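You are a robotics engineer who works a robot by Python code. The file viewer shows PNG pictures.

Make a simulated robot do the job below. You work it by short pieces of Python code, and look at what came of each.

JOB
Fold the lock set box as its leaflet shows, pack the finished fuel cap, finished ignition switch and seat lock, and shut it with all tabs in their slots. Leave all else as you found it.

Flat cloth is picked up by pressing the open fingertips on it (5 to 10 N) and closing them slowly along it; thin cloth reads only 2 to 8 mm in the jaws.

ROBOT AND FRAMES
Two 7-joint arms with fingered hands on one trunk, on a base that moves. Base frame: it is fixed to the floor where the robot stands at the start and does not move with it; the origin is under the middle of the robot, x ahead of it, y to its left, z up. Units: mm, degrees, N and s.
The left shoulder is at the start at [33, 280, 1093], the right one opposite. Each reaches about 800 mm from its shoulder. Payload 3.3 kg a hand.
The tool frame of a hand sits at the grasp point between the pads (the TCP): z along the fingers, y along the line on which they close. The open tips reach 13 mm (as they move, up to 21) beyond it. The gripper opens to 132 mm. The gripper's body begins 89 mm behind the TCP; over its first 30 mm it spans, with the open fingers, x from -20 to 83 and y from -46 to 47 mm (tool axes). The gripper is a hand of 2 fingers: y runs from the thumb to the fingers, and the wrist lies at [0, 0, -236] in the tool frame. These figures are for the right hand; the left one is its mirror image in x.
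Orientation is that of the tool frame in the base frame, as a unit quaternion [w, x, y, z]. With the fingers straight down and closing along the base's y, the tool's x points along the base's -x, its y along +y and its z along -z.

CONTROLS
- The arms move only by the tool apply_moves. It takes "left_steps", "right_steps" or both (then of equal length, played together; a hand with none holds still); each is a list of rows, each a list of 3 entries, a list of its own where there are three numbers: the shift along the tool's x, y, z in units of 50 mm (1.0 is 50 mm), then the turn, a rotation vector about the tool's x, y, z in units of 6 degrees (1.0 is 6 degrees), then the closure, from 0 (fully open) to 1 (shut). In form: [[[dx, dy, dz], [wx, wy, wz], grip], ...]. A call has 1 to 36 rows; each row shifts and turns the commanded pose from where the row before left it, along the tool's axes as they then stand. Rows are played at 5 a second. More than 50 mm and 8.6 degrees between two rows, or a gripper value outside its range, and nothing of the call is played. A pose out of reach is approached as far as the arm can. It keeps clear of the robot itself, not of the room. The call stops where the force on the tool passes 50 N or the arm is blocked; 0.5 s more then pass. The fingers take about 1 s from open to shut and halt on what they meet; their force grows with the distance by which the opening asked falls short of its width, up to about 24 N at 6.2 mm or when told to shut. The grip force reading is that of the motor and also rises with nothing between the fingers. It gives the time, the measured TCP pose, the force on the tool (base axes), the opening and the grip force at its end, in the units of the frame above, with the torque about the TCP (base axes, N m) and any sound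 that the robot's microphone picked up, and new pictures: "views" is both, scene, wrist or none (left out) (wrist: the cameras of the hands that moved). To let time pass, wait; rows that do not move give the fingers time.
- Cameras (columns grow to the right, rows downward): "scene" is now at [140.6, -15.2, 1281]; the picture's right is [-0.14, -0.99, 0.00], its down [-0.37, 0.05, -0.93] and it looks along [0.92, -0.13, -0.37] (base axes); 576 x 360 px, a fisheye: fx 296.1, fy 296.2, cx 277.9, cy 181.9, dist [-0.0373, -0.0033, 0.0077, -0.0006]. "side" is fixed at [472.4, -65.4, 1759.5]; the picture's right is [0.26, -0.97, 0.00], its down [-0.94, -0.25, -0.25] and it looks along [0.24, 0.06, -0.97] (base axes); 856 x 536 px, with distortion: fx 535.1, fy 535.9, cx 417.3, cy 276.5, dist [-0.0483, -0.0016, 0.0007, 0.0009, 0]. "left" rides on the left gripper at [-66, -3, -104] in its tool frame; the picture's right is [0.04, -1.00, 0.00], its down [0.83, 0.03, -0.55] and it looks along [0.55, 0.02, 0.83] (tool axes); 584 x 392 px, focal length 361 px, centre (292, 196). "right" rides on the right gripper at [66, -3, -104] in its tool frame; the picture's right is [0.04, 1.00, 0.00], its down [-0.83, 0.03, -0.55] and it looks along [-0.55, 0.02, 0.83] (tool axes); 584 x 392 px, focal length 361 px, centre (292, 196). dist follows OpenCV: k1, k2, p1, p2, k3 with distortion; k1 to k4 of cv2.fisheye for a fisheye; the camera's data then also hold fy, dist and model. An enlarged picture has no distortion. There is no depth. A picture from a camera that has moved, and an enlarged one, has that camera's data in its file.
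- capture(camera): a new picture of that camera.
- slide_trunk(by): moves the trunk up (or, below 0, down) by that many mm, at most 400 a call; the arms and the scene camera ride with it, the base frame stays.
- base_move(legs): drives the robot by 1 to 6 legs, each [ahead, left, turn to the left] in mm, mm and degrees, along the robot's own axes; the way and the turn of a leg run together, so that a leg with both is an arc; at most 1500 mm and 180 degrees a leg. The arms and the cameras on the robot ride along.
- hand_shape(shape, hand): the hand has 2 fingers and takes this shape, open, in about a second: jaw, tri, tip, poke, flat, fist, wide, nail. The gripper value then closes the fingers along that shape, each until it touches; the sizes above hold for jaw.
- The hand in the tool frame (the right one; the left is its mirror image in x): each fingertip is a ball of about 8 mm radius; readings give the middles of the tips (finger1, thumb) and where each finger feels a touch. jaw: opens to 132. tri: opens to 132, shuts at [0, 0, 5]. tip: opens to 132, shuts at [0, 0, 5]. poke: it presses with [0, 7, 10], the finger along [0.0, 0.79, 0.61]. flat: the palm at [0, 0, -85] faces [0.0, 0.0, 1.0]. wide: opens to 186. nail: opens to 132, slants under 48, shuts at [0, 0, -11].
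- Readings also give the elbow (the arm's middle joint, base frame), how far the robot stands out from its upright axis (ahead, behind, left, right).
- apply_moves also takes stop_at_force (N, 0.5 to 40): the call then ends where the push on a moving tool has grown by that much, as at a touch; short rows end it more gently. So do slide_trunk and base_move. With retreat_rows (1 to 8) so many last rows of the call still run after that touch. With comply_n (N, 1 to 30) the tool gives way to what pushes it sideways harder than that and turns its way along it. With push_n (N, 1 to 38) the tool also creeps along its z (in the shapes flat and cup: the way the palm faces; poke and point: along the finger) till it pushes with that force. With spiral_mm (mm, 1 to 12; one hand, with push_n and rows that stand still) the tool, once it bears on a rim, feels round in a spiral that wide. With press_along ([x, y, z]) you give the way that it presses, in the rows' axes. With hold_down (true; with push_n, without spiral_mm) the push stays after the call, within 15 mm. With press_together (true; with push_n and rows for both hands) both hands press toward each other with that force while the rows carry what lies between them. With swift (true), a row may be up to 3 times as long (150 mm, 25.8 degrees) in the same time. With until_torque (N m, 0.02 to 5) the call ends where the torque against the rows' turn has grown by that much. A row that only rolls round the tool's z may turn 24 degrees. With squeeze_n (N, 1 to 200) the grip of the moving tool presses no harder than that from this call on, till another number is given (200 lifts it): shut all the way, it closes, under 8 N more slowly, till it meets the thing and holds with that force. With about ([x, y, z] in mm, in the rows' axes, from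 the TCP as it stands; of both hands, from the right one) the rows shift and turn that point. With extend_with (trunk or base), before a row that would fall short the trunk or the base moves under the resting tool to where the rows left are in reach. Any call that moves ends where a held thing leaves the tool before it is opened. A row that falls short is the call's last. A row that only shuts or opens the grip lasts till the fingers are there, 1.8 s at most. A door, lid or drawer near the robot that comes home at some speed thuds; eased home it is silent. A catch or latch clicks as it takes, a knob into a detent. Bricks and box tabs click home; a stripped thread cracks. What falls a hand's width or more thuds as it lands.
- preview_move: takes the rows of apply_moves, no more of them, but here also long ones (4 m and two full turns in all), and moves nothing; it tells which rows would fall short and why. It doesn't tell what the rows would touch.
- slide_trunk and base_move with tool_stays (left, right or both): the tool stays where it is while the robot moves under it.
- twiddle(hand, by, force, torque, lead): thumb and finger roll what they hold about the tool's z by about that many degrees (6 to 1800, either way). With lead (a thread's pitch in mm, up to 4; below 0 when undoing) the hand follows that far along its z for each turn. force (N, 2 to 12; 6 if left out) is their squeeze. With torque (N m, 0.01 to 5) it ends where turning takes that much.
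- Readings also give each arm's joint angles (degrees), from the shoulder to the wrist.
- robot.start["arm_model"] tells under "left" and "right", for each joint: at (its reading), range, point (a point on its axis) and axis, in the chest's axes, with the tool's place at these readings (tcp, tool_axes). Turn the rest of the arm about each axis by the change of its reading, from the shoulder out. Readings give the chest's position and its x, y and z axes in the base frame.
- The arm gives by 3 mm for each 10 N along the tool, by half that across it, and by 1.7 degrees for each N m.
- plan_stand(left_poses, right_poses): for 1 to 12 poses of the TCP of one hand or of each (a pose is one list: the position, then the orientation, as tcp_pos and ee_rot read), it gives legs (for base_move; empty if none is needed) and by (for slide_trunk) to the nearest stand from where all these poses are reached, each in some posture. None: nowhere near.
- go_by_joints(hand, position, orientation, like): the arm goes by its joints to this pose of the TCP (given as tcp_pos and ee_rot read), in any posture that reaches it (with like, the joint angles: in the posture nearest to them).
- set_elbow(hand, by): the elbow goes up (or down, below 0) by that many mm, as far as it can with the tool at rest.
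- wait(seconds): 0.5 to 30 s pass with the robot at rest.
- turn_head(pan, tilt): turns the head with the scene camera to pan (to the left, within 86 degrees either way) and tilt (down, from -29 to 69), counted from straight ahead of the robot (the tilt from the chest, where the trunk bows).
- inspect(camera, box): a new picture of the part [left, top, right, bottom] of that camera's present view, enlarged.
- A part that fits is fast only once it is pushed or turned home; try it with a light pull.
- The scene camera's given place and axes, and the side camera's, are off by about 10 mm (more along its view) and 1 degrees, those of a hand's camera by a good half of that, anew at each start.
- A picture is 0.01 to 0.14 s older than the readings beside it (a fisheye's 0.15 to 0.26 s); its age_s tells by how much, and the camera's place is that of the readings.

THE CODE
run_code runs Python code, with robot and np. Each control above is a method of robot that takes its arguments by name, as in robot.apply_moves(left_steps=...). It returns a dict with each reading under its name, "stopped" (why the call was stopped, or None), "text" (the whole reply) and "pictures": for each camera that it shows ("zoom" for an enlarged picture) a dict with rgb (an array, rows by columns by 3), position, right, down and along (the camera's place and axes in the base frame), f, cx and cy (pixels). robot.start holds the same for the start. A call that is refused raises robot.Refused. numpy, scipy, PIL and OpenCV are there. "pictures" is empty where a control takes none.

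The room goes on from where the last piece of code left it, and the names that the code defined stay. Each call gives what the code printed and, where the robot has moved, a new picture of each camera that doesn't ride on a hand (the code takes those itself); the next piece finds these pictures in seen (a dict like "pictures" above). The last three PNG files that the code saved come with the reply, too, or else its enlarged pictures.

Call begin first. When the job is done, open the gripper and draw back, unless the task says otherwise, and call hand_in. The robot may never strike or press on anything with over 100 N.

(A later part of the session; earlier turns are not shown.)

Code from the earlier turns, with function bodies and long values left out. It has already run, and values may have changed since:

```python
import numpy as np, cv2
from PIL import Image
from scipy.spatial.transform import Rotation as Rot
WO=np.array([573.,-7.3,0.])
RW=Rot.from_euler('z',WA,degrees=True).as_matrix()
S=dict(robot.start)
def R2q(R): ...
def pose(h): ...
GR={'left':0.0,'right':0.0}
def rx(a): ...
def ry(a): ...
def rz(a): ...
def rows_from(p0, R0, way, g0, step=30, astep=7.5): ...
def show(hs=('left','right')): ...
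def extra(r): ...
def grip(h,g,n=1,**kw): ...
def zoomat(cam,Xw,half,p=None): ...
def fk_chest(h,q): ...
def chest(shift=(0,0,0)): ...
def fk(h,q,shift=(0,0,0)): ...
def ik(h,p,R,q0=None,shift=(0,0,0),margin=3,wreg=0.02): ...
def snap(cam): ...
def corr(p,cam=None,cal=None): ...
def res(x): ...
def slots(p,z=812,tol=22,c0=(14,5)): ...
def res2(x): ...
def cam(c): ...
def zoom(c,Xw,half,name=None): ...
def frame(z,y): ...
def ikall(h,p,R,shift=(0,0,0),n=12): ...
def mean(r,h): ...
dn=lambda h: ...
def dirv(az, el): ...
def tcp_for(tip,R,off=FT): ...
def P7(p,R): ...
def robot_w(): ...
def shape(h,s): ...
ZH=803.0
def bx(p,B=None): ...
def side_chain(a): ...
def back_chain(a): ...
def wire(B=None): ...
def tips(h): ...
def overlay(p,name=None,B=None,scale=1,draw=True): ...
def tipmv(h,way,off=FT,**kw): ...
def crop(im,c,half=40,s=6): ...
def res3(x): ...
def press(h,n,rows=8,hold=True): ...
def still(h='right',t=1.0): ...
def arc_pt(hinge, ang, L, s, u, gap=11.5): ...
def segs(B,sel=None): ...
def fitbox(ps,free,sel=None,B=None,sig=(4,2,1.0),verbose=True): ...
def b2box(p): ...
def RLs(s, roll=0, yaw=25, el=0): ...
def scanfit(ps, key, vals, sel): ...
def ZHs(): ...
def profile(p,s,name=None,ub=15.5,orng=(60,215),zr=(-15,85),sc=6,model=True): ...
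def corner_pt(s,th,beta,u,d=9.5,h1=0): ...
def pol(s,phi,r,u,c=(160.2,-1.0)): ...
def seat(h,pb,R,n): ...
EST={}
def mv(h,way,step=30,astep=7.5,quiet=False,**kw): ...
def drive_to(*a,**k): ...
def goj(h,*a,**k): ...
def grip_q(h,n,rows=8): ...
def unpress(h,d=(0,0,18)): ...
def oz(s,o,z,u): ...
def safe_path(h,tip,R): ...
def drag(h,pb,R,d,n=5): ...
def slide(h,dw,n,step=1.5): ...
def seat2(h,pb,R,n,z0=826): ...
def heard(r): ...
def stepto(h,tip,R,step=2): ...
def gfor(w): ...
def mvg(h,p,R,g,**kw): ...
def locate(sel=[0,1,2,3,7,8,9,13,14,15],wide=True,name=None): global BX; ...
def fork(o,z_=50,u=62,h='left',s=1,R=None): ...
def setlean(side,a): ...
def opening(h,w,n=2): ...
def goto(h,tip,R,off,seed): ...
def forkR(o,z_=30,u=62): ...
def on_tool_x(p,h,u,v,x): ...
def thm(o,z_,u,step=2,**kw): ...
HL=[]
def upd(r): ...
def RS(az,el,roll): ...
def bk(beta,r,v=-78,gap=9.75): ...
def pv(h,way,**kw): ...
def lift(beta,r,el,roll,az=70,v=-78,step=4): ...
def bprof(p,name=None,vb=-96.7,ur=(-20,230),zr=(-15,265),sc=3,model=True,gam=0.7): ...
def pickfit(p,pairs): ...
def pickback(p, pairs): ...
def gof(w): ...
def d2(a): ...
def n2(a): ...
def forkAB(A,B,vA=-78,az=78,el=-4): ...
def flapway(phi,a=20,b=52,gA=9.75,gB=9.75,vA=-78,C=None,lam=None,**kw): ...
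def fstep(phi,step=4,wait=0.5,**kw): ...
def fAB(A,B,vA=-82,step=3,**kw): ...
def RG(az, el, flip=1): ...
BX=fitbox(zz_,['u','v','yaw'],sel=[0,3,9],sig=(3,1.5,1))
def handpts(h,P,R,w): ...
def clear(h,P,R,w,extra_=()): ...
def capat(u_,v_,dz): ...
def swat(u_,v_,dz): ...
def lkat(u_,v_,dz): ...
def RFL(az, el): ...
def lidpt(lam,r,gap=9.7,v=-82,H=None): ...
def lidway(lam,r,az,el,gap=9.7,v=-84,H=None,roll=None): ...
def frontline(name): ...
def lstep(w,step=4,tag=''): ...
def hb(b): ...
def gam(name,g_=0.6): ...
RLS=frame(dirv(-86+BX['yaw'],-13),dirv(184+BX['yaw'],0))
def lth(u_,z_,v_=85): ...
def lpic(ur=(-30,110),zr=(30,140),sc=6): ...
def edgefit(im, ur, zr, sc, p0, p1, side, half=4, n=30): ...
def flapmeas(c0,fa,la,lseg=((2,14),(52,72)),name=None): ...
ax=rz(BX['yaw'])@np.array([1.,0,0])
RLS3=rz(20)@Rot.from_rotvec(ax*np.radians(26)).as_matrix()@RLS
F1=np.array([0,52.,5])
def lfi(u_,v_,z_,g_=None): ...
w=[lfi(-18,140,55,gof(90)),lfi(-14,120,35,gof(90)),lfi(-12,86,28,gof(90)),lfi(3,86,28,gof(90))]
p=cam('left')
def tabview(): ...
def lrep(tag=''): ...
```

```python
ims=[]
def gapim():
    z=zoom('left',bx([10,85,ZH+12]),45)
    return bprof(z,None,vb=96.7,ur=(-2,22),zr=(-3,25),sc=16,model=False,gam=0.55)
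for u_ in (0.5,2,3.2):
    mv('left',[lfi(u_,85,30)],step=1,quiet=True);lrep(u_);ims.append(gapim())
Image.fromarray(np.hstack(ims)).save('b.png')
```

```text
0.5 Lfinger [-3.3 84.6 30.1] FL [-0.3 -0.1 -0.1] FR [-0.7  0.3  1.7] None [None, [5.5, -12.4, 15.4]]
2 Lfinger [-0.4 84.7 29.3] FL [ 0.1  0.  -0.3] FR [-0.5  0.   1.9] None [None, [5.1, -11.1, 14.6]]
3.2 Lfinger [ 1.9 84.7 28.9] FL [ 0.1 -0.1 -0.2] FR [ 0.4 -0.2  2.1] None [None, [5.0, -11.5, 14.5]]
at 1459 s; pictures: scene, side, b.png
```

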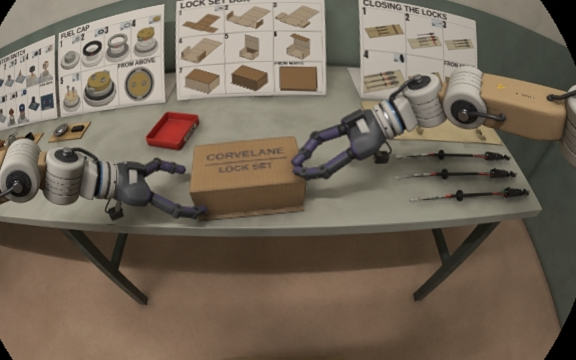

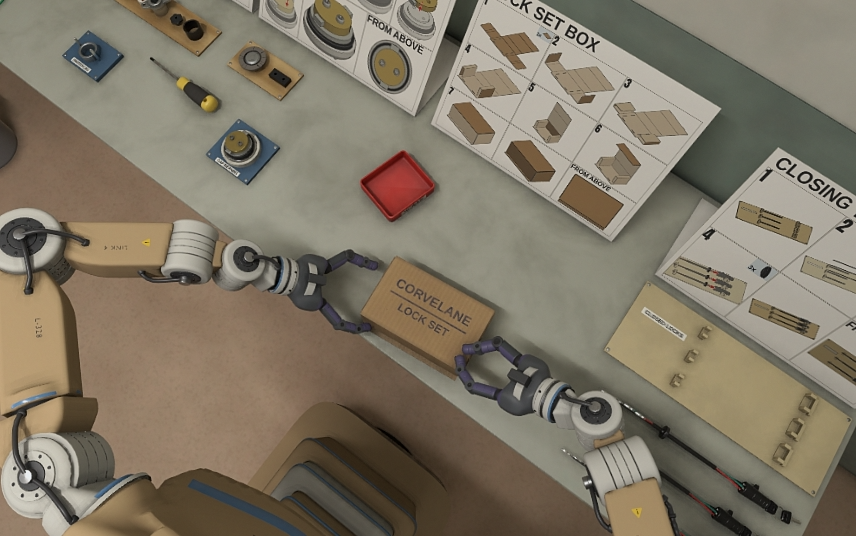

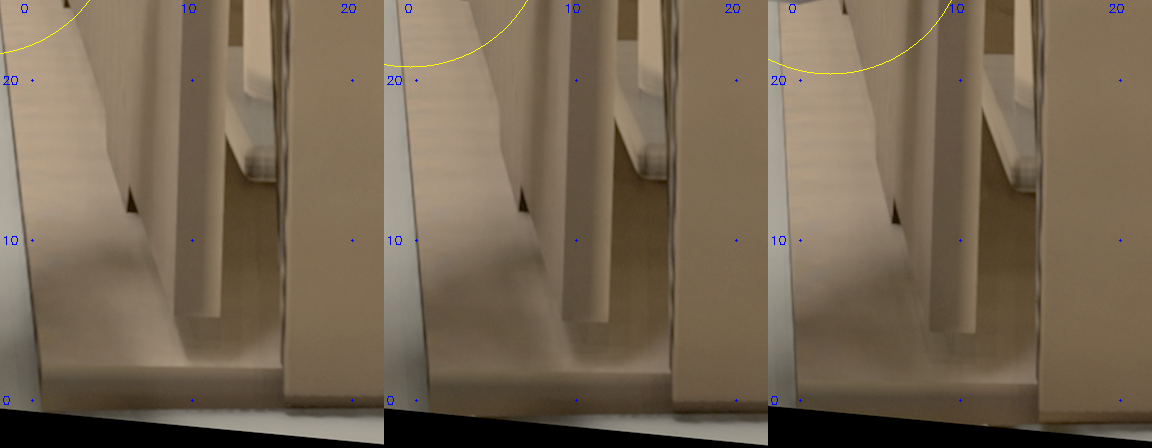

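```python
ims=[]
for u_ in (4.2,5.0):
    mv('left',[lfi(u_,85,30)],step=1,quiet=True);lrep(u_);ims.append(gapim())
Image.fromarray(np.hstack(ims)).save('b.png')
bprof(cam('left'),'a.png',vb=85,ur=(-30,60),zr=(-10,100),sc=7,model=False)
```

```text
4.2 Lfinger [ 1.9 83.7 29.2] FL [-0.5 -0.1  0.3] FR [-0.7 -0.1  1.9] [[1.7, 49.2, 7.6], None] [None, [5.8, -11.9, 13.8]]
5.0 Lfinger [ 2.3 85.1 31.6] FL [-0.8  0.3  0. ] FR [ 0.4 -0.3  1.4] [[1.8, 48.1, 7.7], None] [None, [5.2, -12.3, 13.7]]
at 1461 s; pictures: scene, side, b.png, a.png
```

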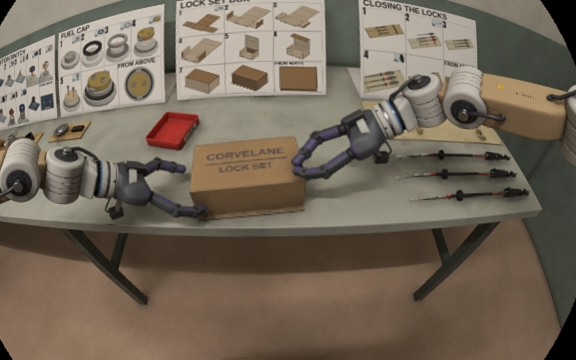

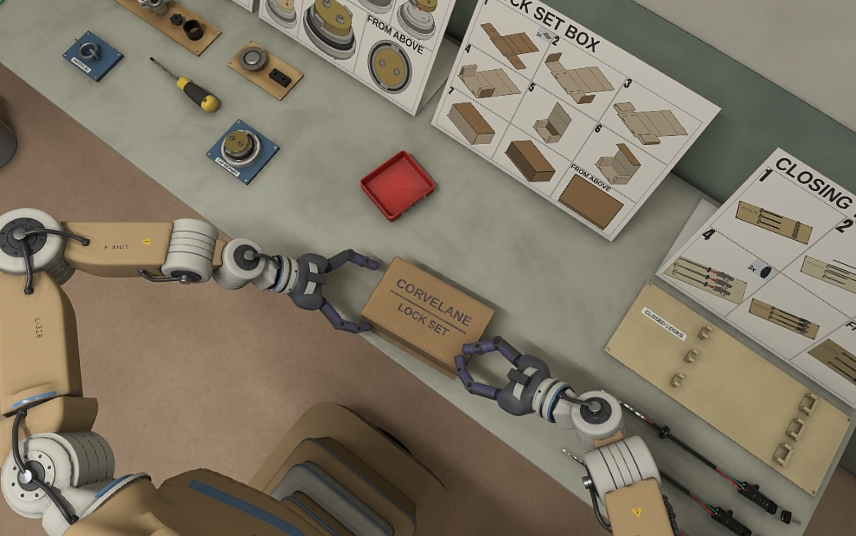

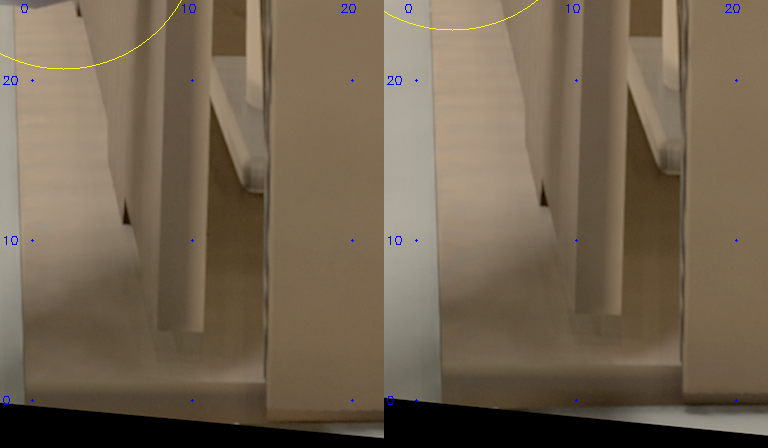

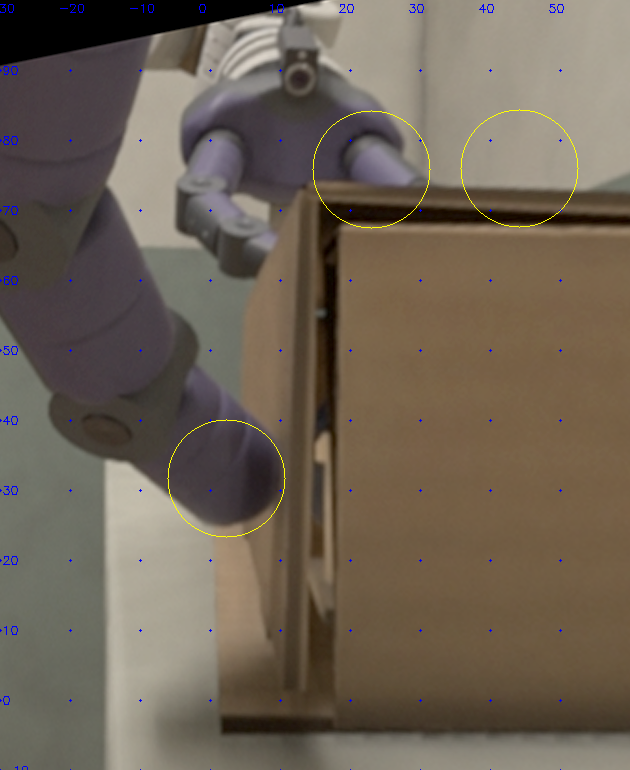

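```python
ims=[]
def nudge(h,d,n=1):
    # pure relative shift in box axes
    R=pose(h)[1];dt=R.T@(rz(BX['yaw'])@np.array(d,float))/50/n
    r=upd(robot.apply_moves(**{h+'_steps':[[dt.tolist(),[0,0,0],GR[h]] for _ in range(n)]}))
    EST.pop(h,None)
    if r['stopped']: print('STOPPED',r['stopped'])
    return r
for k in range(2):
    nudge('left',[0.8,0,0]);lrep(k);ims.append(gapim())
Image.fromarray(np.hstack(ims)).save('b.png')
```

```text
0 Lfinger [ 2.9 84.  31.1] FL [-0.6 -0.2 -0.7] FR [0.  0.4 1.1] [[1.8, 48.4, 7.9], None] [[5.0, 8.1, 14.7], [4.8, -12.0, 14.0]]
1 Lfinger [ 2.9 84.  31.2] FL [-0.8  0.2 -0.1] FR [ 0.3 -0.2  1.1] [[2.5, 47.6, 8.1], None] [None, [5.4, -12.1, 14.2]]
at 1464 s; pictures: scene, side, b.png
```

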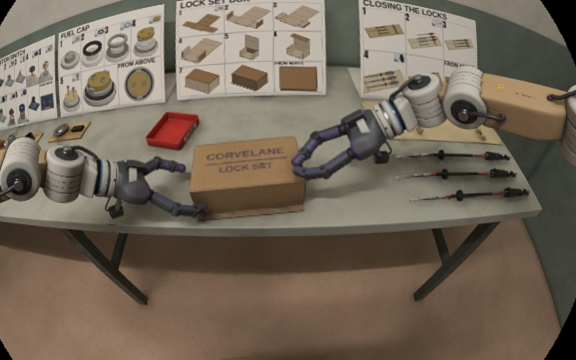

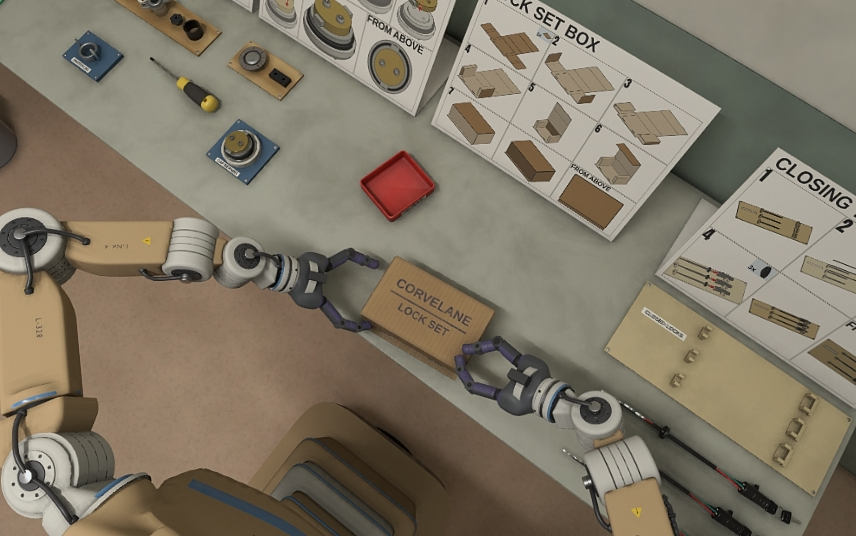

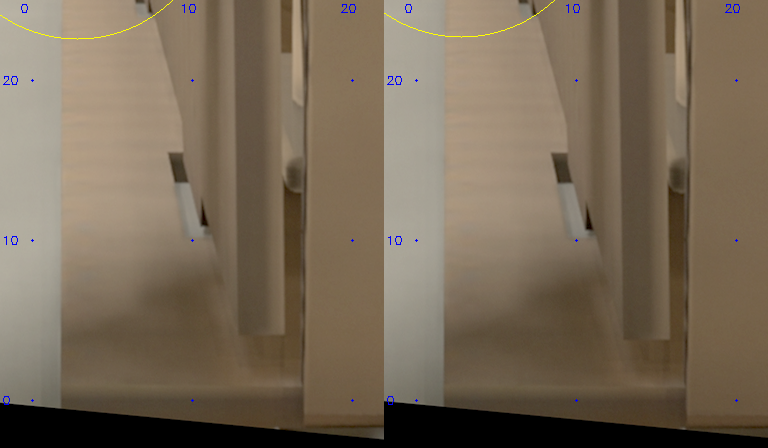

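```python
ims=[]
for k in range(3):
    nudge('right',[0,0,-1.0]);lrep(k);ims.append(gapim());print(b2box(tips('right')[1])-[0,0,ZH])
Image.fromarray(np.hstack(ims)).save('b.png')
```

```text
** HEARD 1464.2 click, click
0 Lfinger [ 3.9 83.7 30.4] FL [-0.6 -0.2 -0.5] FR [-0.7 -0.8  2.3] None [None, [5.3, -11.5, 14.7]]
[ 43.7 -85.1  75.4]
1 Lfinger [ 3.9 83.6 30.6] FL [-0.3 -0.1  0.3] FR [-0.7 -1.5  3.8] None [None, [6.0, -12.3, 13.6]]
[ 44.  -85.1  75.3]
2 Lfinger [ 3.9 83.6 30.6] FL [-0.4  0.1 -0.4] FR [-1.3 -1.3  5.4] None [[4.0, 8.1, 14.7], [5.4, -12.6, 13.8]]
[ 43.4 -86.4  76.4]
at 1467 s; pictures: scene, side, b.png
```

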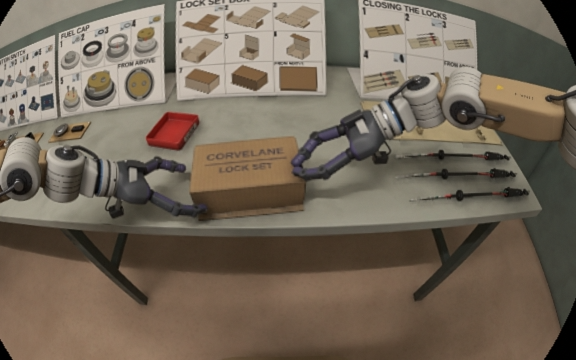

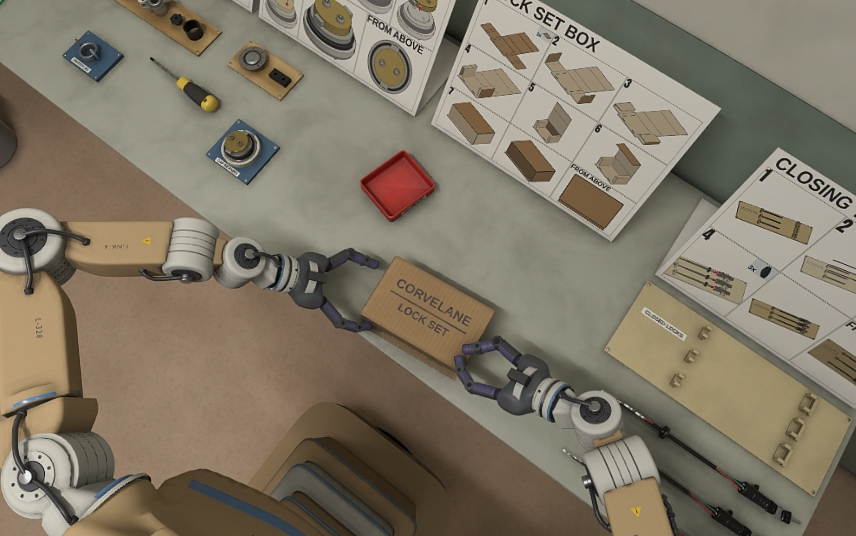

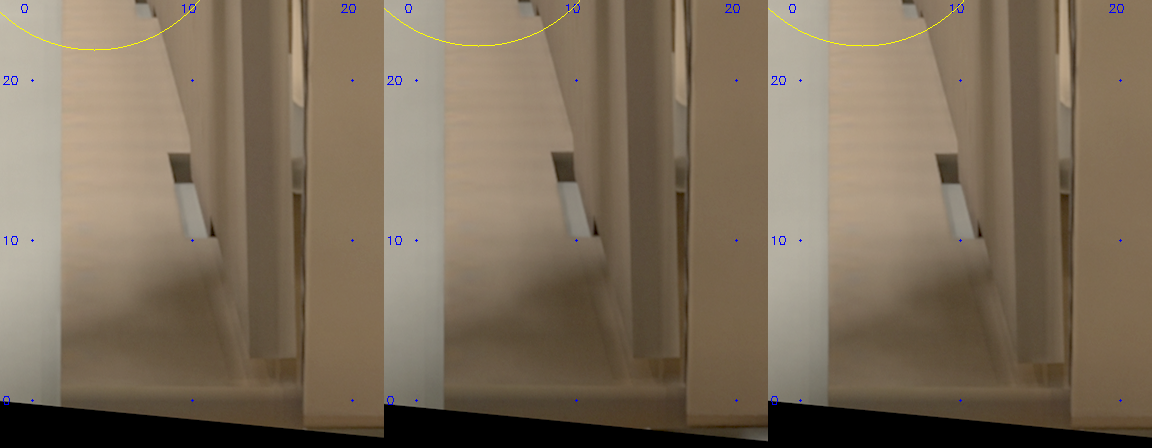

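```python
nudge('left',[-9,0,0],3);lrep()
for k in range(2):
    nudge('right',[0.3,0.3,-1.0]);lrep(k)
tabview()
zoom('scene',bx([15,0,825]),55,'z.png');gam('z.png',0.7)
```

```text
Lfinger [-2.9 82.8 29.5] FL [0.3 0.2 0.5] FR [-1.8 -1.5  5.3] None [None, [4.8, -11.5, 14.3]]
0 Lfinger [-3.  82.8 29.5] FL [-0.1 -0.1 -0.2] FR [-2.3 -1.7  7.9] None [None, [4.5, -10.8, 14.7]]
1 Lfinger [-3.1 82.7 29.5] FL [ 0.1 -0.5  0.4] FR [-3.1 -3.1  9.7] None [None, [5.0, -12.6, 13.9]]
at 1470 s; pictures: scene, side, b.png, a.png, z.png
```

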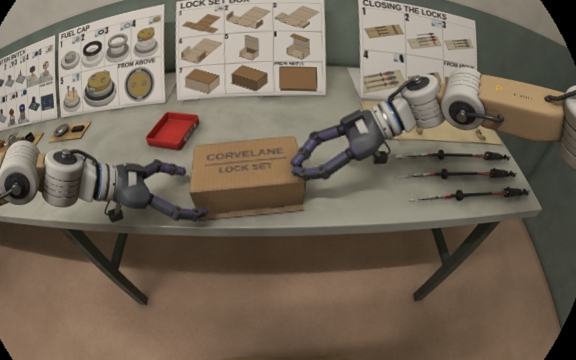

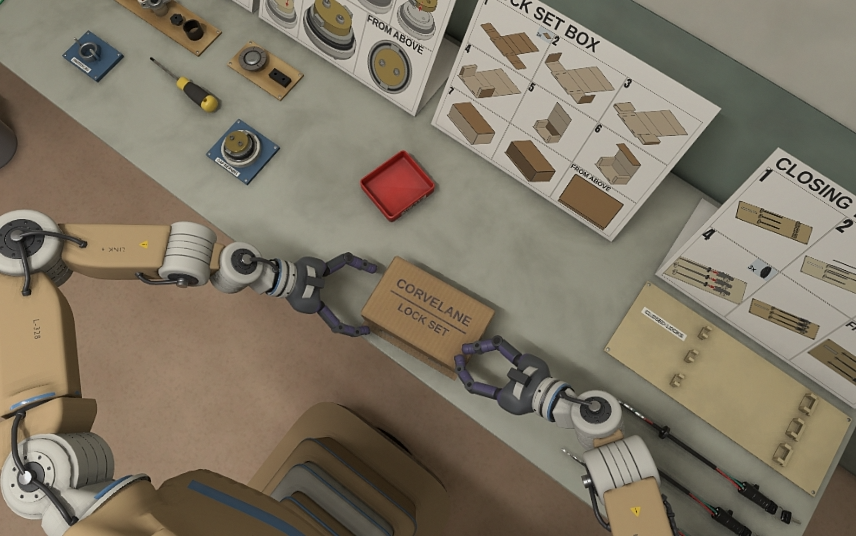

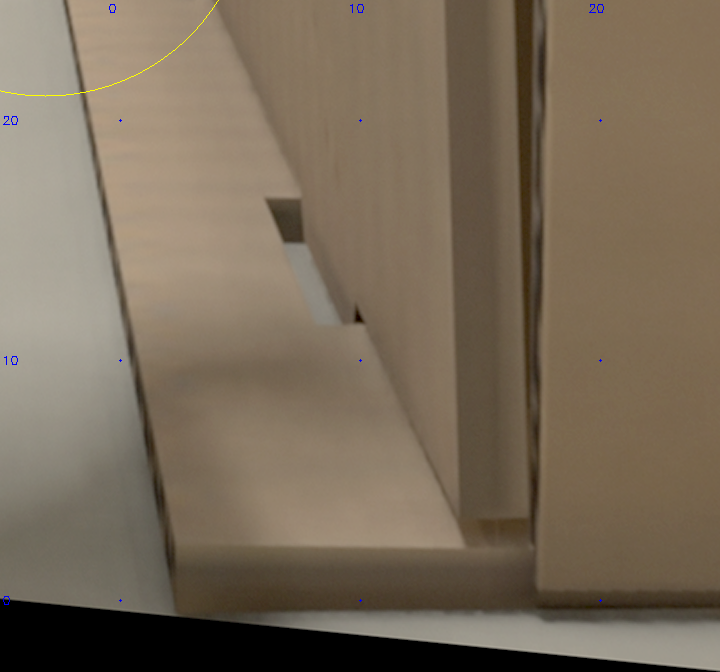

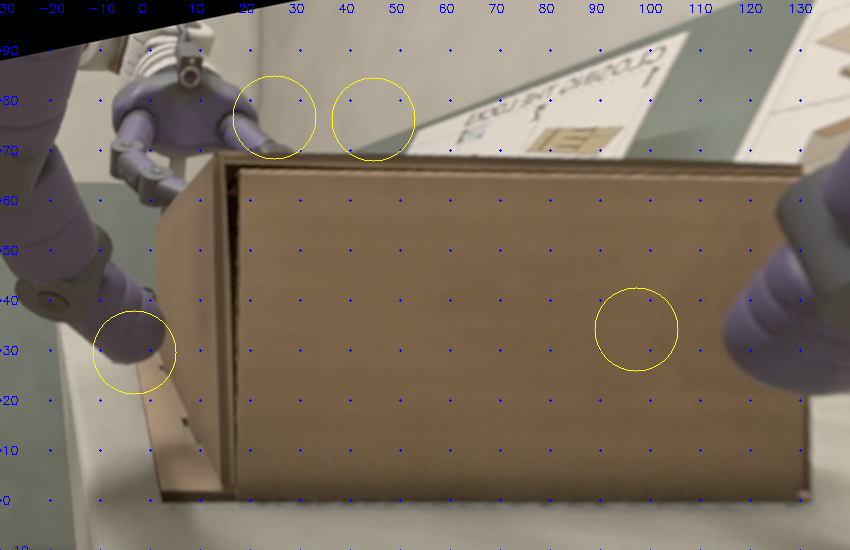

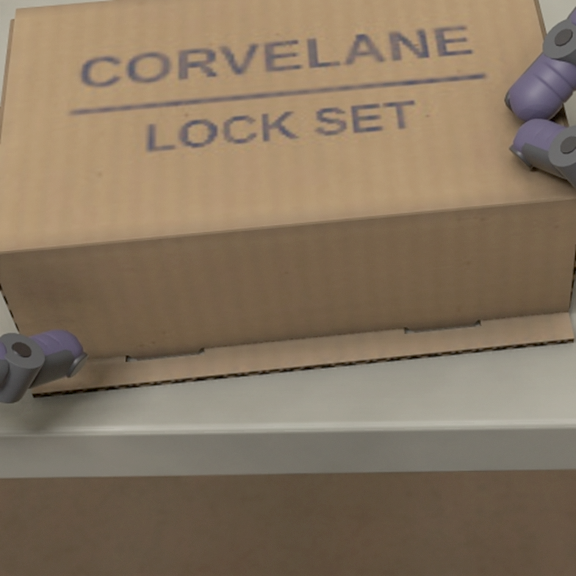

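```python
nudge('right',[-0.8,-0.8,0]);lrep()
r=upd(robot.wait(seconds=30));print(rz(-BX['yaw'])@mean(r,'right'))
r=upd(robot.wait(seconds=20));print(rz(-BX['yaw'])@mean(r,'right'))
ims=[gapim()]
for k in range(4):
    nudge('right',[0,0,1.2]);lrep(k)
    if k in(1,3): ims.append(gapim())
Image.fromarray(np.hstack(ims)).save('b.png')
```

```text
Lfinger [-3.  82.9 29.5] FL [0.4 0.  0.4] FR [-2.9 -0.9  9.8] None [None, [4.3, -12.8, 15.2]]
[-0.9 -0.3  8.3]
[-0.7 -0.2  7.7]
0 Lfinger [-2.9 82.8 29.5] FL [0.1 0.3 0.4] FR [-0.4 -1.4  5.9] None [None, [5.0, -12.5, 14.2]]
1 Lfinger [-2.8 82.8 29.5] FL [ 0.2 -0.1  0.1] FR [-0.7 -0.6  4.2] None [None, [4.7, -12.2, 16.0]]
2 Lfinger [-2.8 83.  29.5] FL [ 0.  -0.4  0. ] FR [-0.3 -0.4  1.5] None [None, [4.8, -12.6, 15.3]]
3 Lfinger [-2.8 83.  29.4] FL [ 0.3 -0.1 -0.1] FR [-0.   0.2 -0. ] None None
at 1525 s; pictures: scene, side, b.png
```

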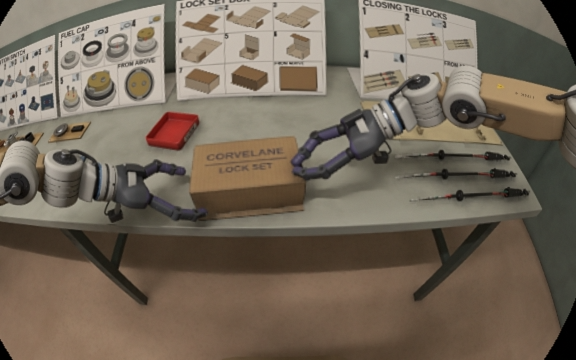

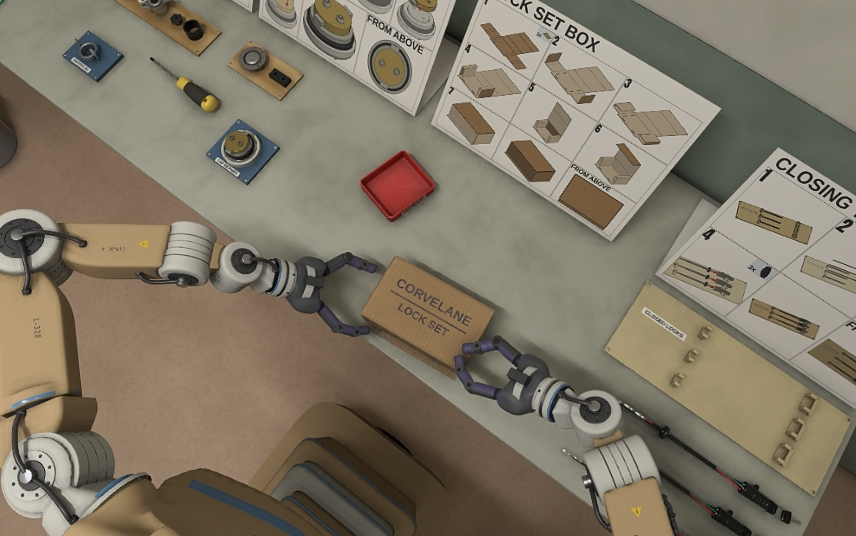

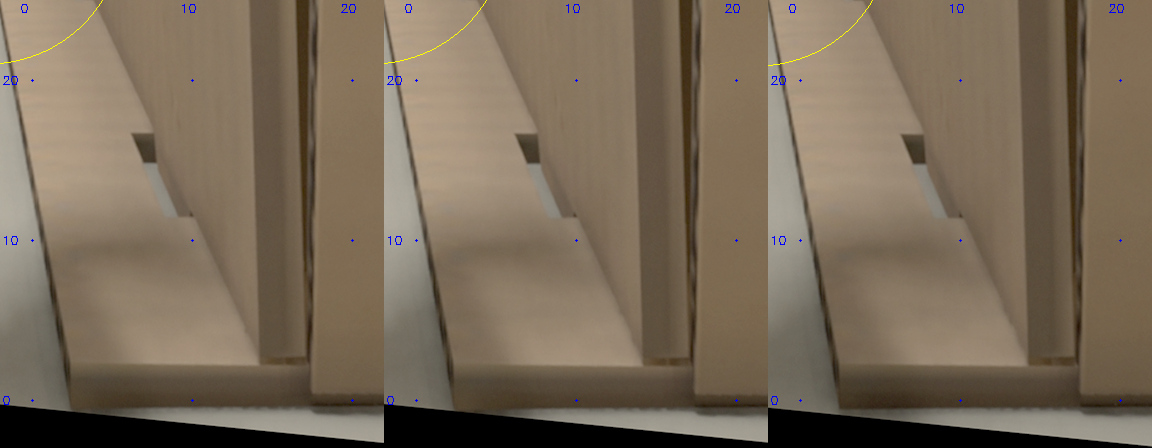

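```python
nudge('right',[0,0,12],4);lrep()
nudge('right',[0,-30,15],5);lrep()
r=upd(robot.wait(seconds=15))
a=gapim();Image.fromarray(a).save('b.png')
Image.fromarray(cam('right')['rgb']).save('right.png')
bprof(cam('left'),'a.png',vb=96.7,ur=(-30,140),zr=(-10,100),sc=5,model=False)
print(HL)
```

```text
Lfinger [-2.7 82.9 29.4] FL [ 0.3 -0.1  0. ] FR [-0.   0.3 -0.1] None None
 Lfinger [-2.7 82.8 29.4] FL [0.1 0.  0.1] FR [ 0.2 -0.2  0.3] None None
[(862.0, 'click, click'), (874.9, 'click, click'), (1375.0, 'click, click'), (1464.2, 'click, click')]
at 1544 s; pictures: scene, side, b.png, right.png, a.png
```

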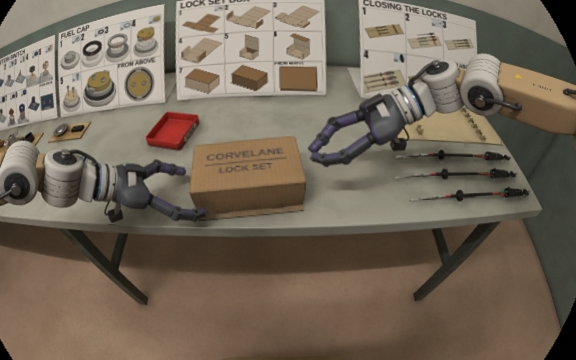

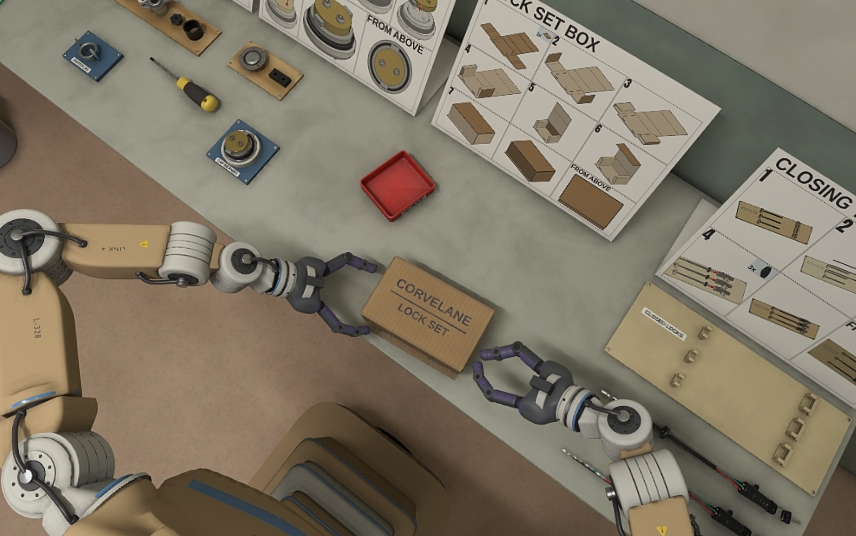

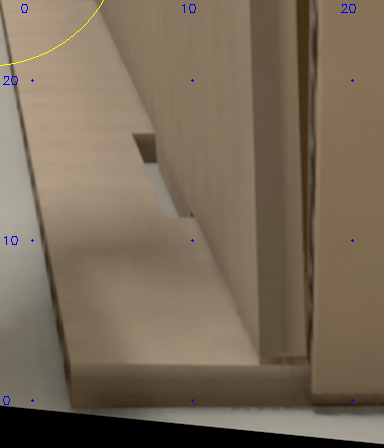

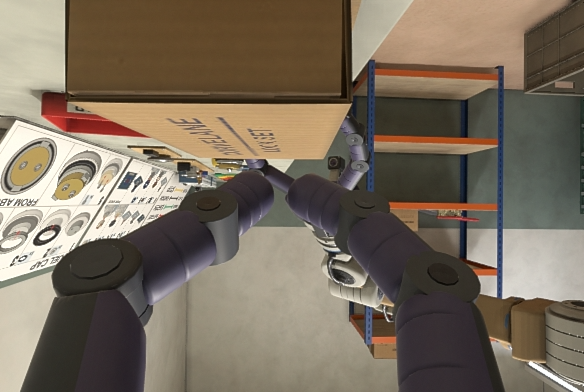

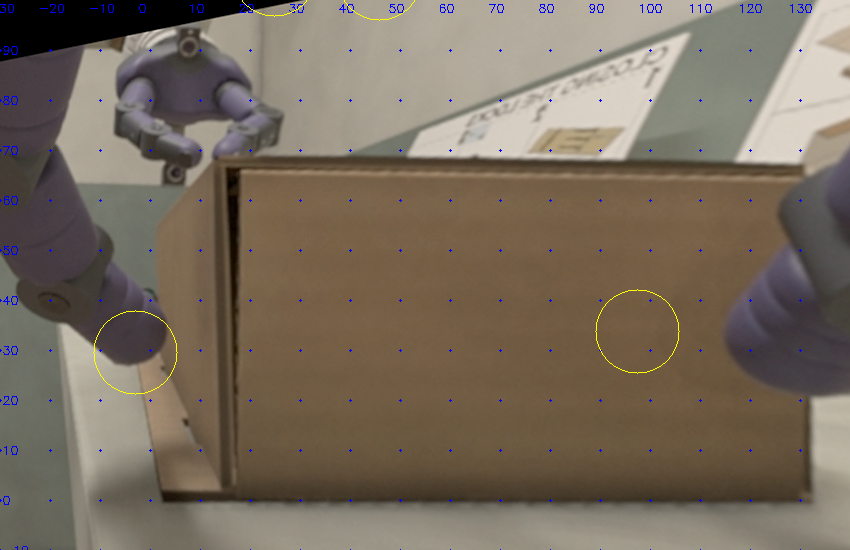

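```python
zr_=zoom('right',bx([65,-97,ZH+55]),110)
a=bprof(zr_,None,vb=-98,ur=(0,140),zr=(30,80),sc=8,model=False,gam=0.55)
zl=zoom('left',bx([55,97,ZH+45]),130)
b=bprof(zl,None,vb=98,ur=(0,140),zr=(30,80),sc=8,model=False,gam=0.55)
Image.fromarray(np.vstack([a,b])).save('a.png')
z=robot.inspect(camera='side',box=[425,0,730,245])['pictures']['zoom'];Image.fromarray(z['rgb']).save('b.png')
zoom('side',bx([65,0,840]),75,'z.png');None
```

```text
at 1544 s; pictures: a.png, b.png, z.png
```

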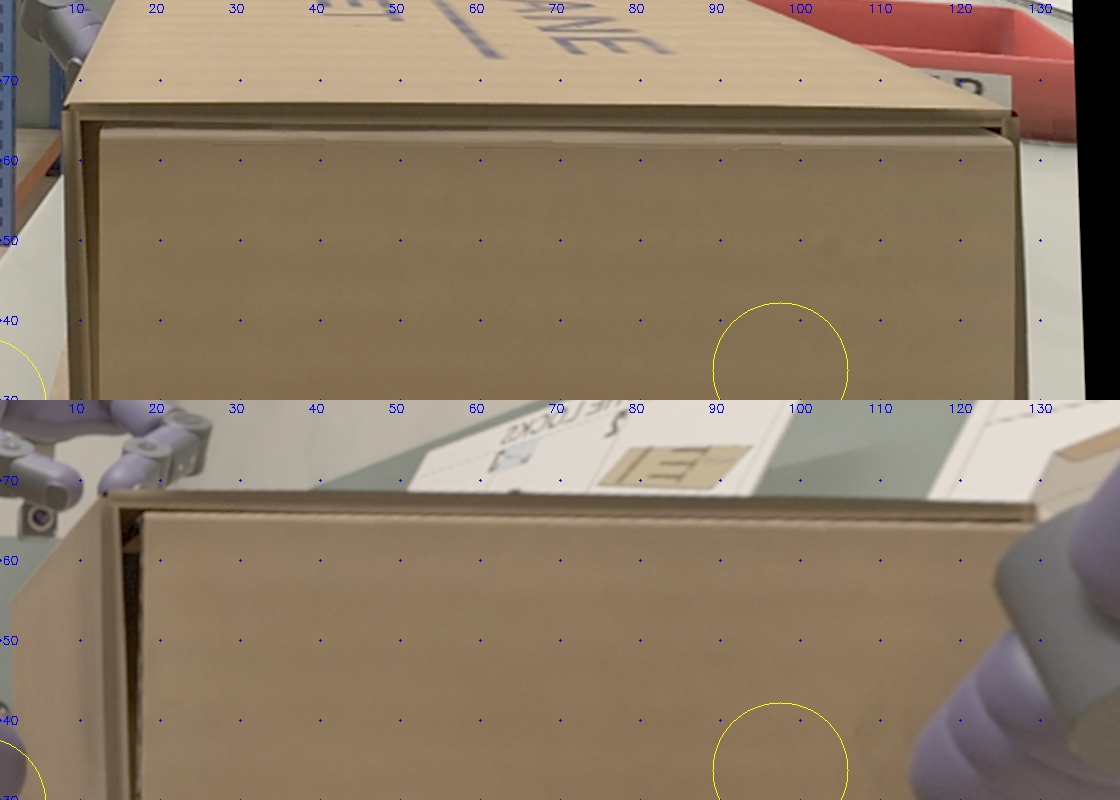

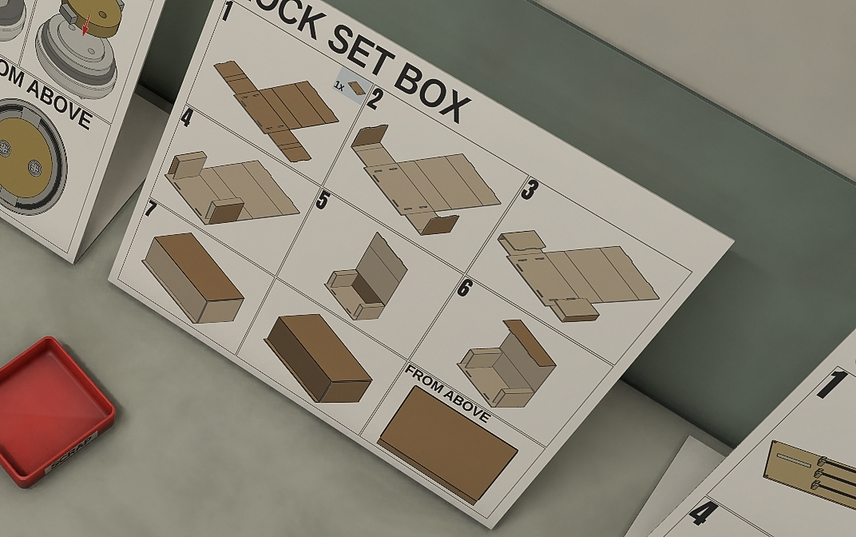

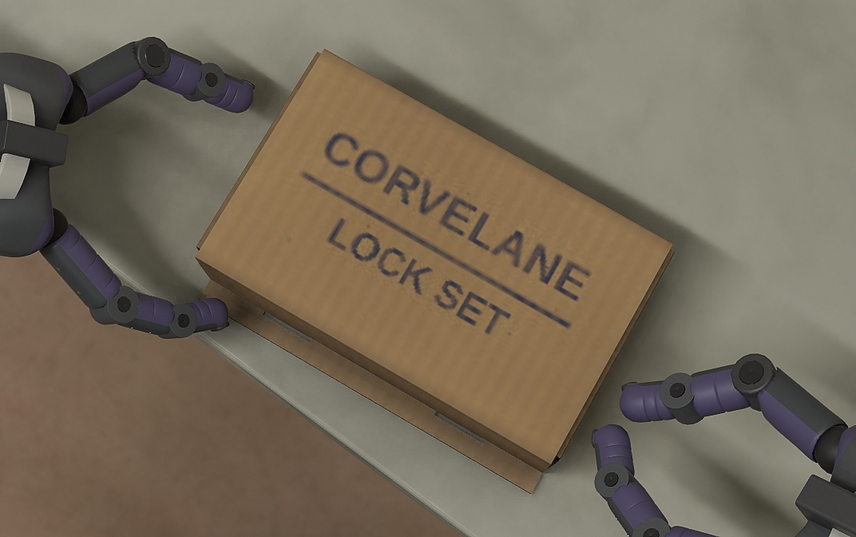

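```python
EST.pop('left',None);EST.pop('right',None)
pl,Rl=pose('left');pr,Rr=pose('right');Bz=rz(BX['yaw'])
wl=[(pl+Bz@np.array([-12,10,3.]),Rl,GR['left']),(pl+Bz@np.array([-25,45,40.]),Rl,GR['left']),(pl+Bz@np.array([-70,90,130.]),Rl,0.0)]
wr=[(pr+Bz@np.array([-10,-20,50.]),Rr,GR['right']),(pr+Bz@np.array([-80,-70,90.]),Rr,0.0)]
okl=pv('left',wl);okr=pv('right',wr)
if okl: mv('left',wl,step=15)
if okr: mv('right',wr,step=15)
```

```text
7 every row is in reach
6 every row is in reach
  >> left joints allow a turn about the tool's z of: [170.0, -170.0]
left p [-34.9 188.7 969.6] z [0.41, -0.66, -0.63] y [-0.86, -0.51, -0.03] F [-0.7  0.3  0.8] M [-0.02, -0.01, -0.01] w 131.4 gf 0.1 tips [[0.1, 74.0, 4.8], [0.3, -74.4, 4.9]] q [116.1, 85.9, -94.1, 134.0, -49.1, 16.8, 2.0]
  >> right joints allow a turn about the tool's z of: [190.0, -170.0]
right p [  -6.6 -199.3 1000.4] z [-0.05, 0.83, -0.56] y [-1.0, -0.04, 0.02] F [-0.4  0.1 -0.5] M [-0.02, -0.02, 0.0] w 131.7 gf 0.1 tips [[0.0, 73.9, 4.8], [0.3, -74.8, 4.8]] q [125.8, 51.2, -121.0, 103.8, -21.6, 46.8, -9.0]
at 1550 s; pictures: scene, side
```

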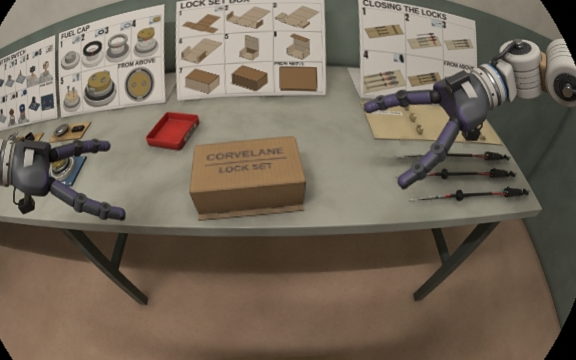

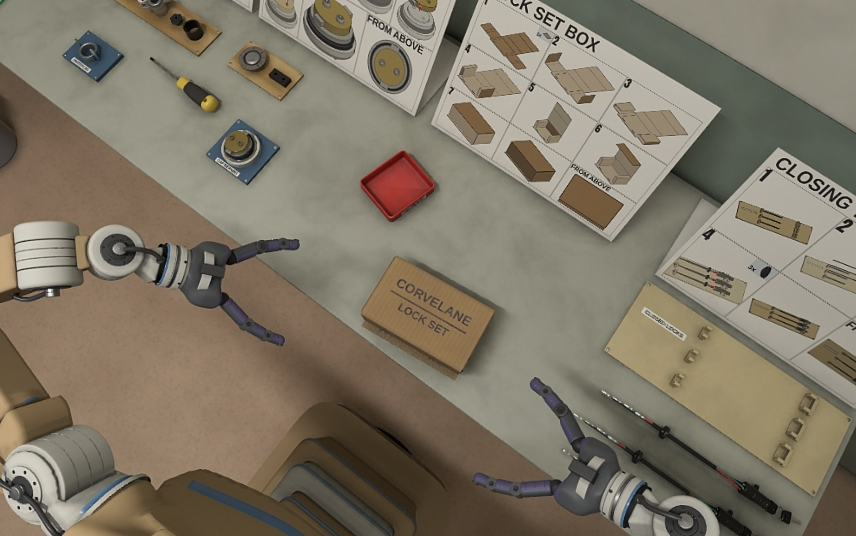

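```python
upd(robot.wait(seconds=30))
s0=robot.start['pictures']['side']['rgb'];s1=cam('side')['rgb']
Image.fromarray(np.vstack([s0,s1])).save('a.png')
zoom('scene',bx([15,0,825]),60,'b.png')
zoom('side',bx([20,0,815]),62,'z.png');print(HL)
```

```text
[(862.0, 'click, click'), (874.9, 'click, click'), (1375.0, 'click, click'), (1464.2, 'click, click')]
at 1580 s; pictures: scene, side, a.png, b.png, z.png
```

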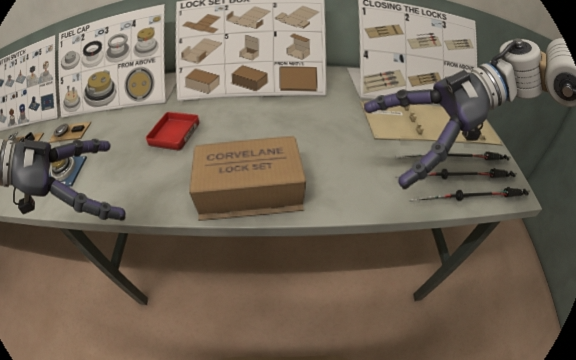

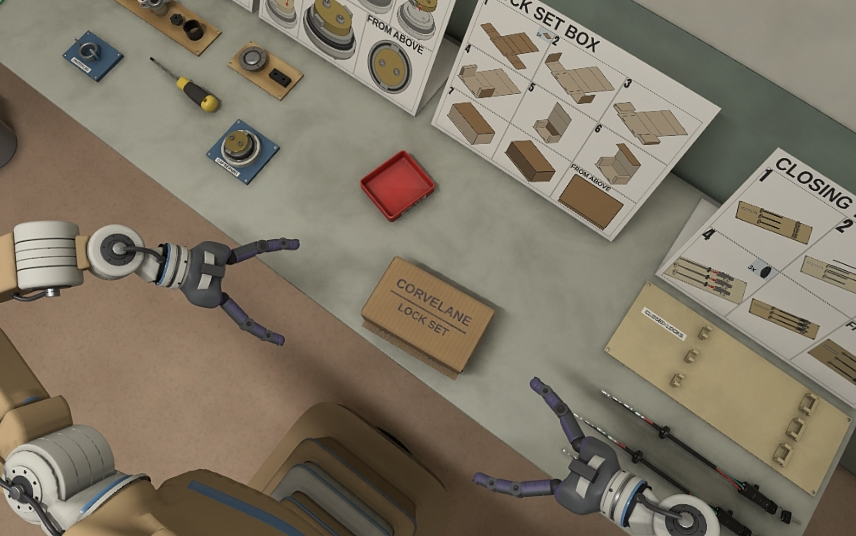

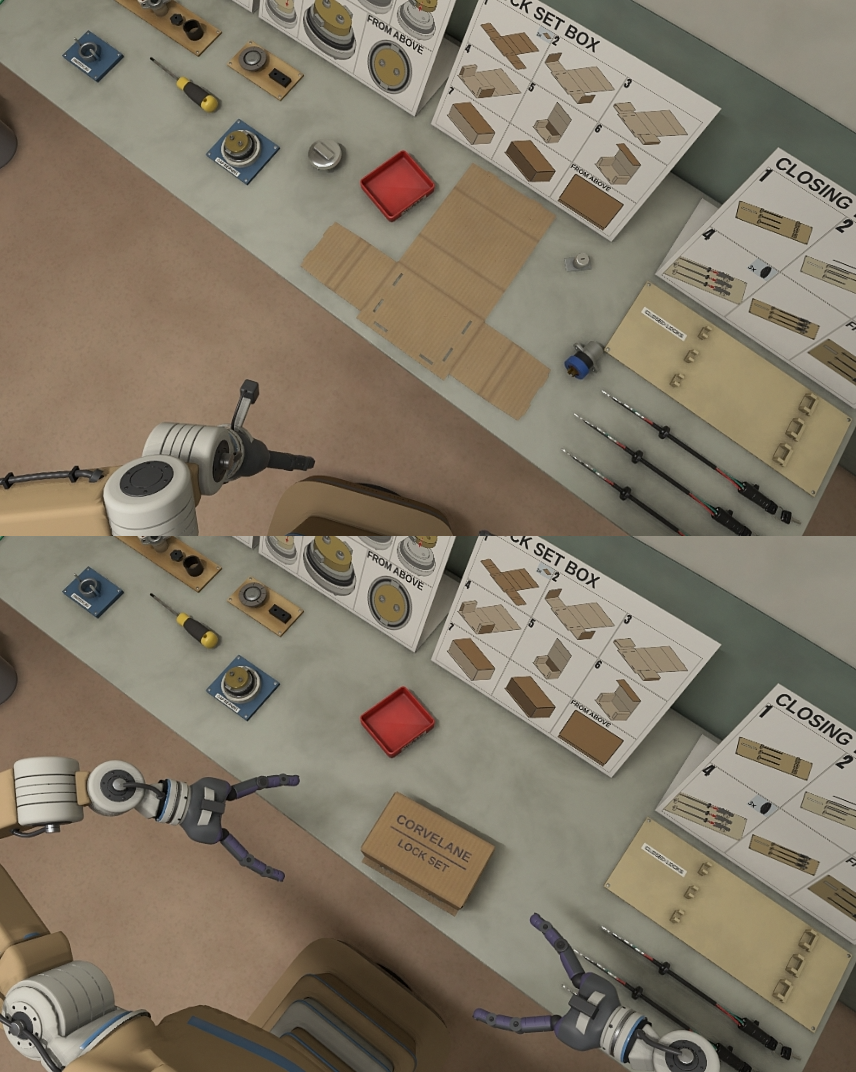

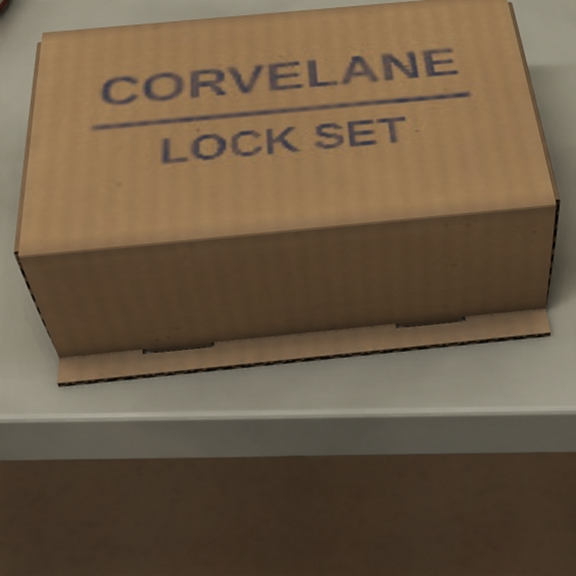

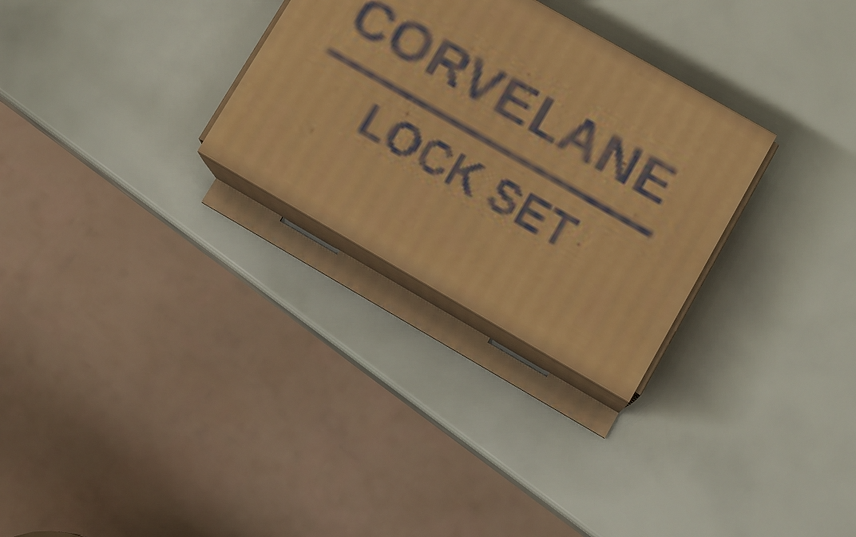

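Request:
hand_in()

```text
Handed in.
```

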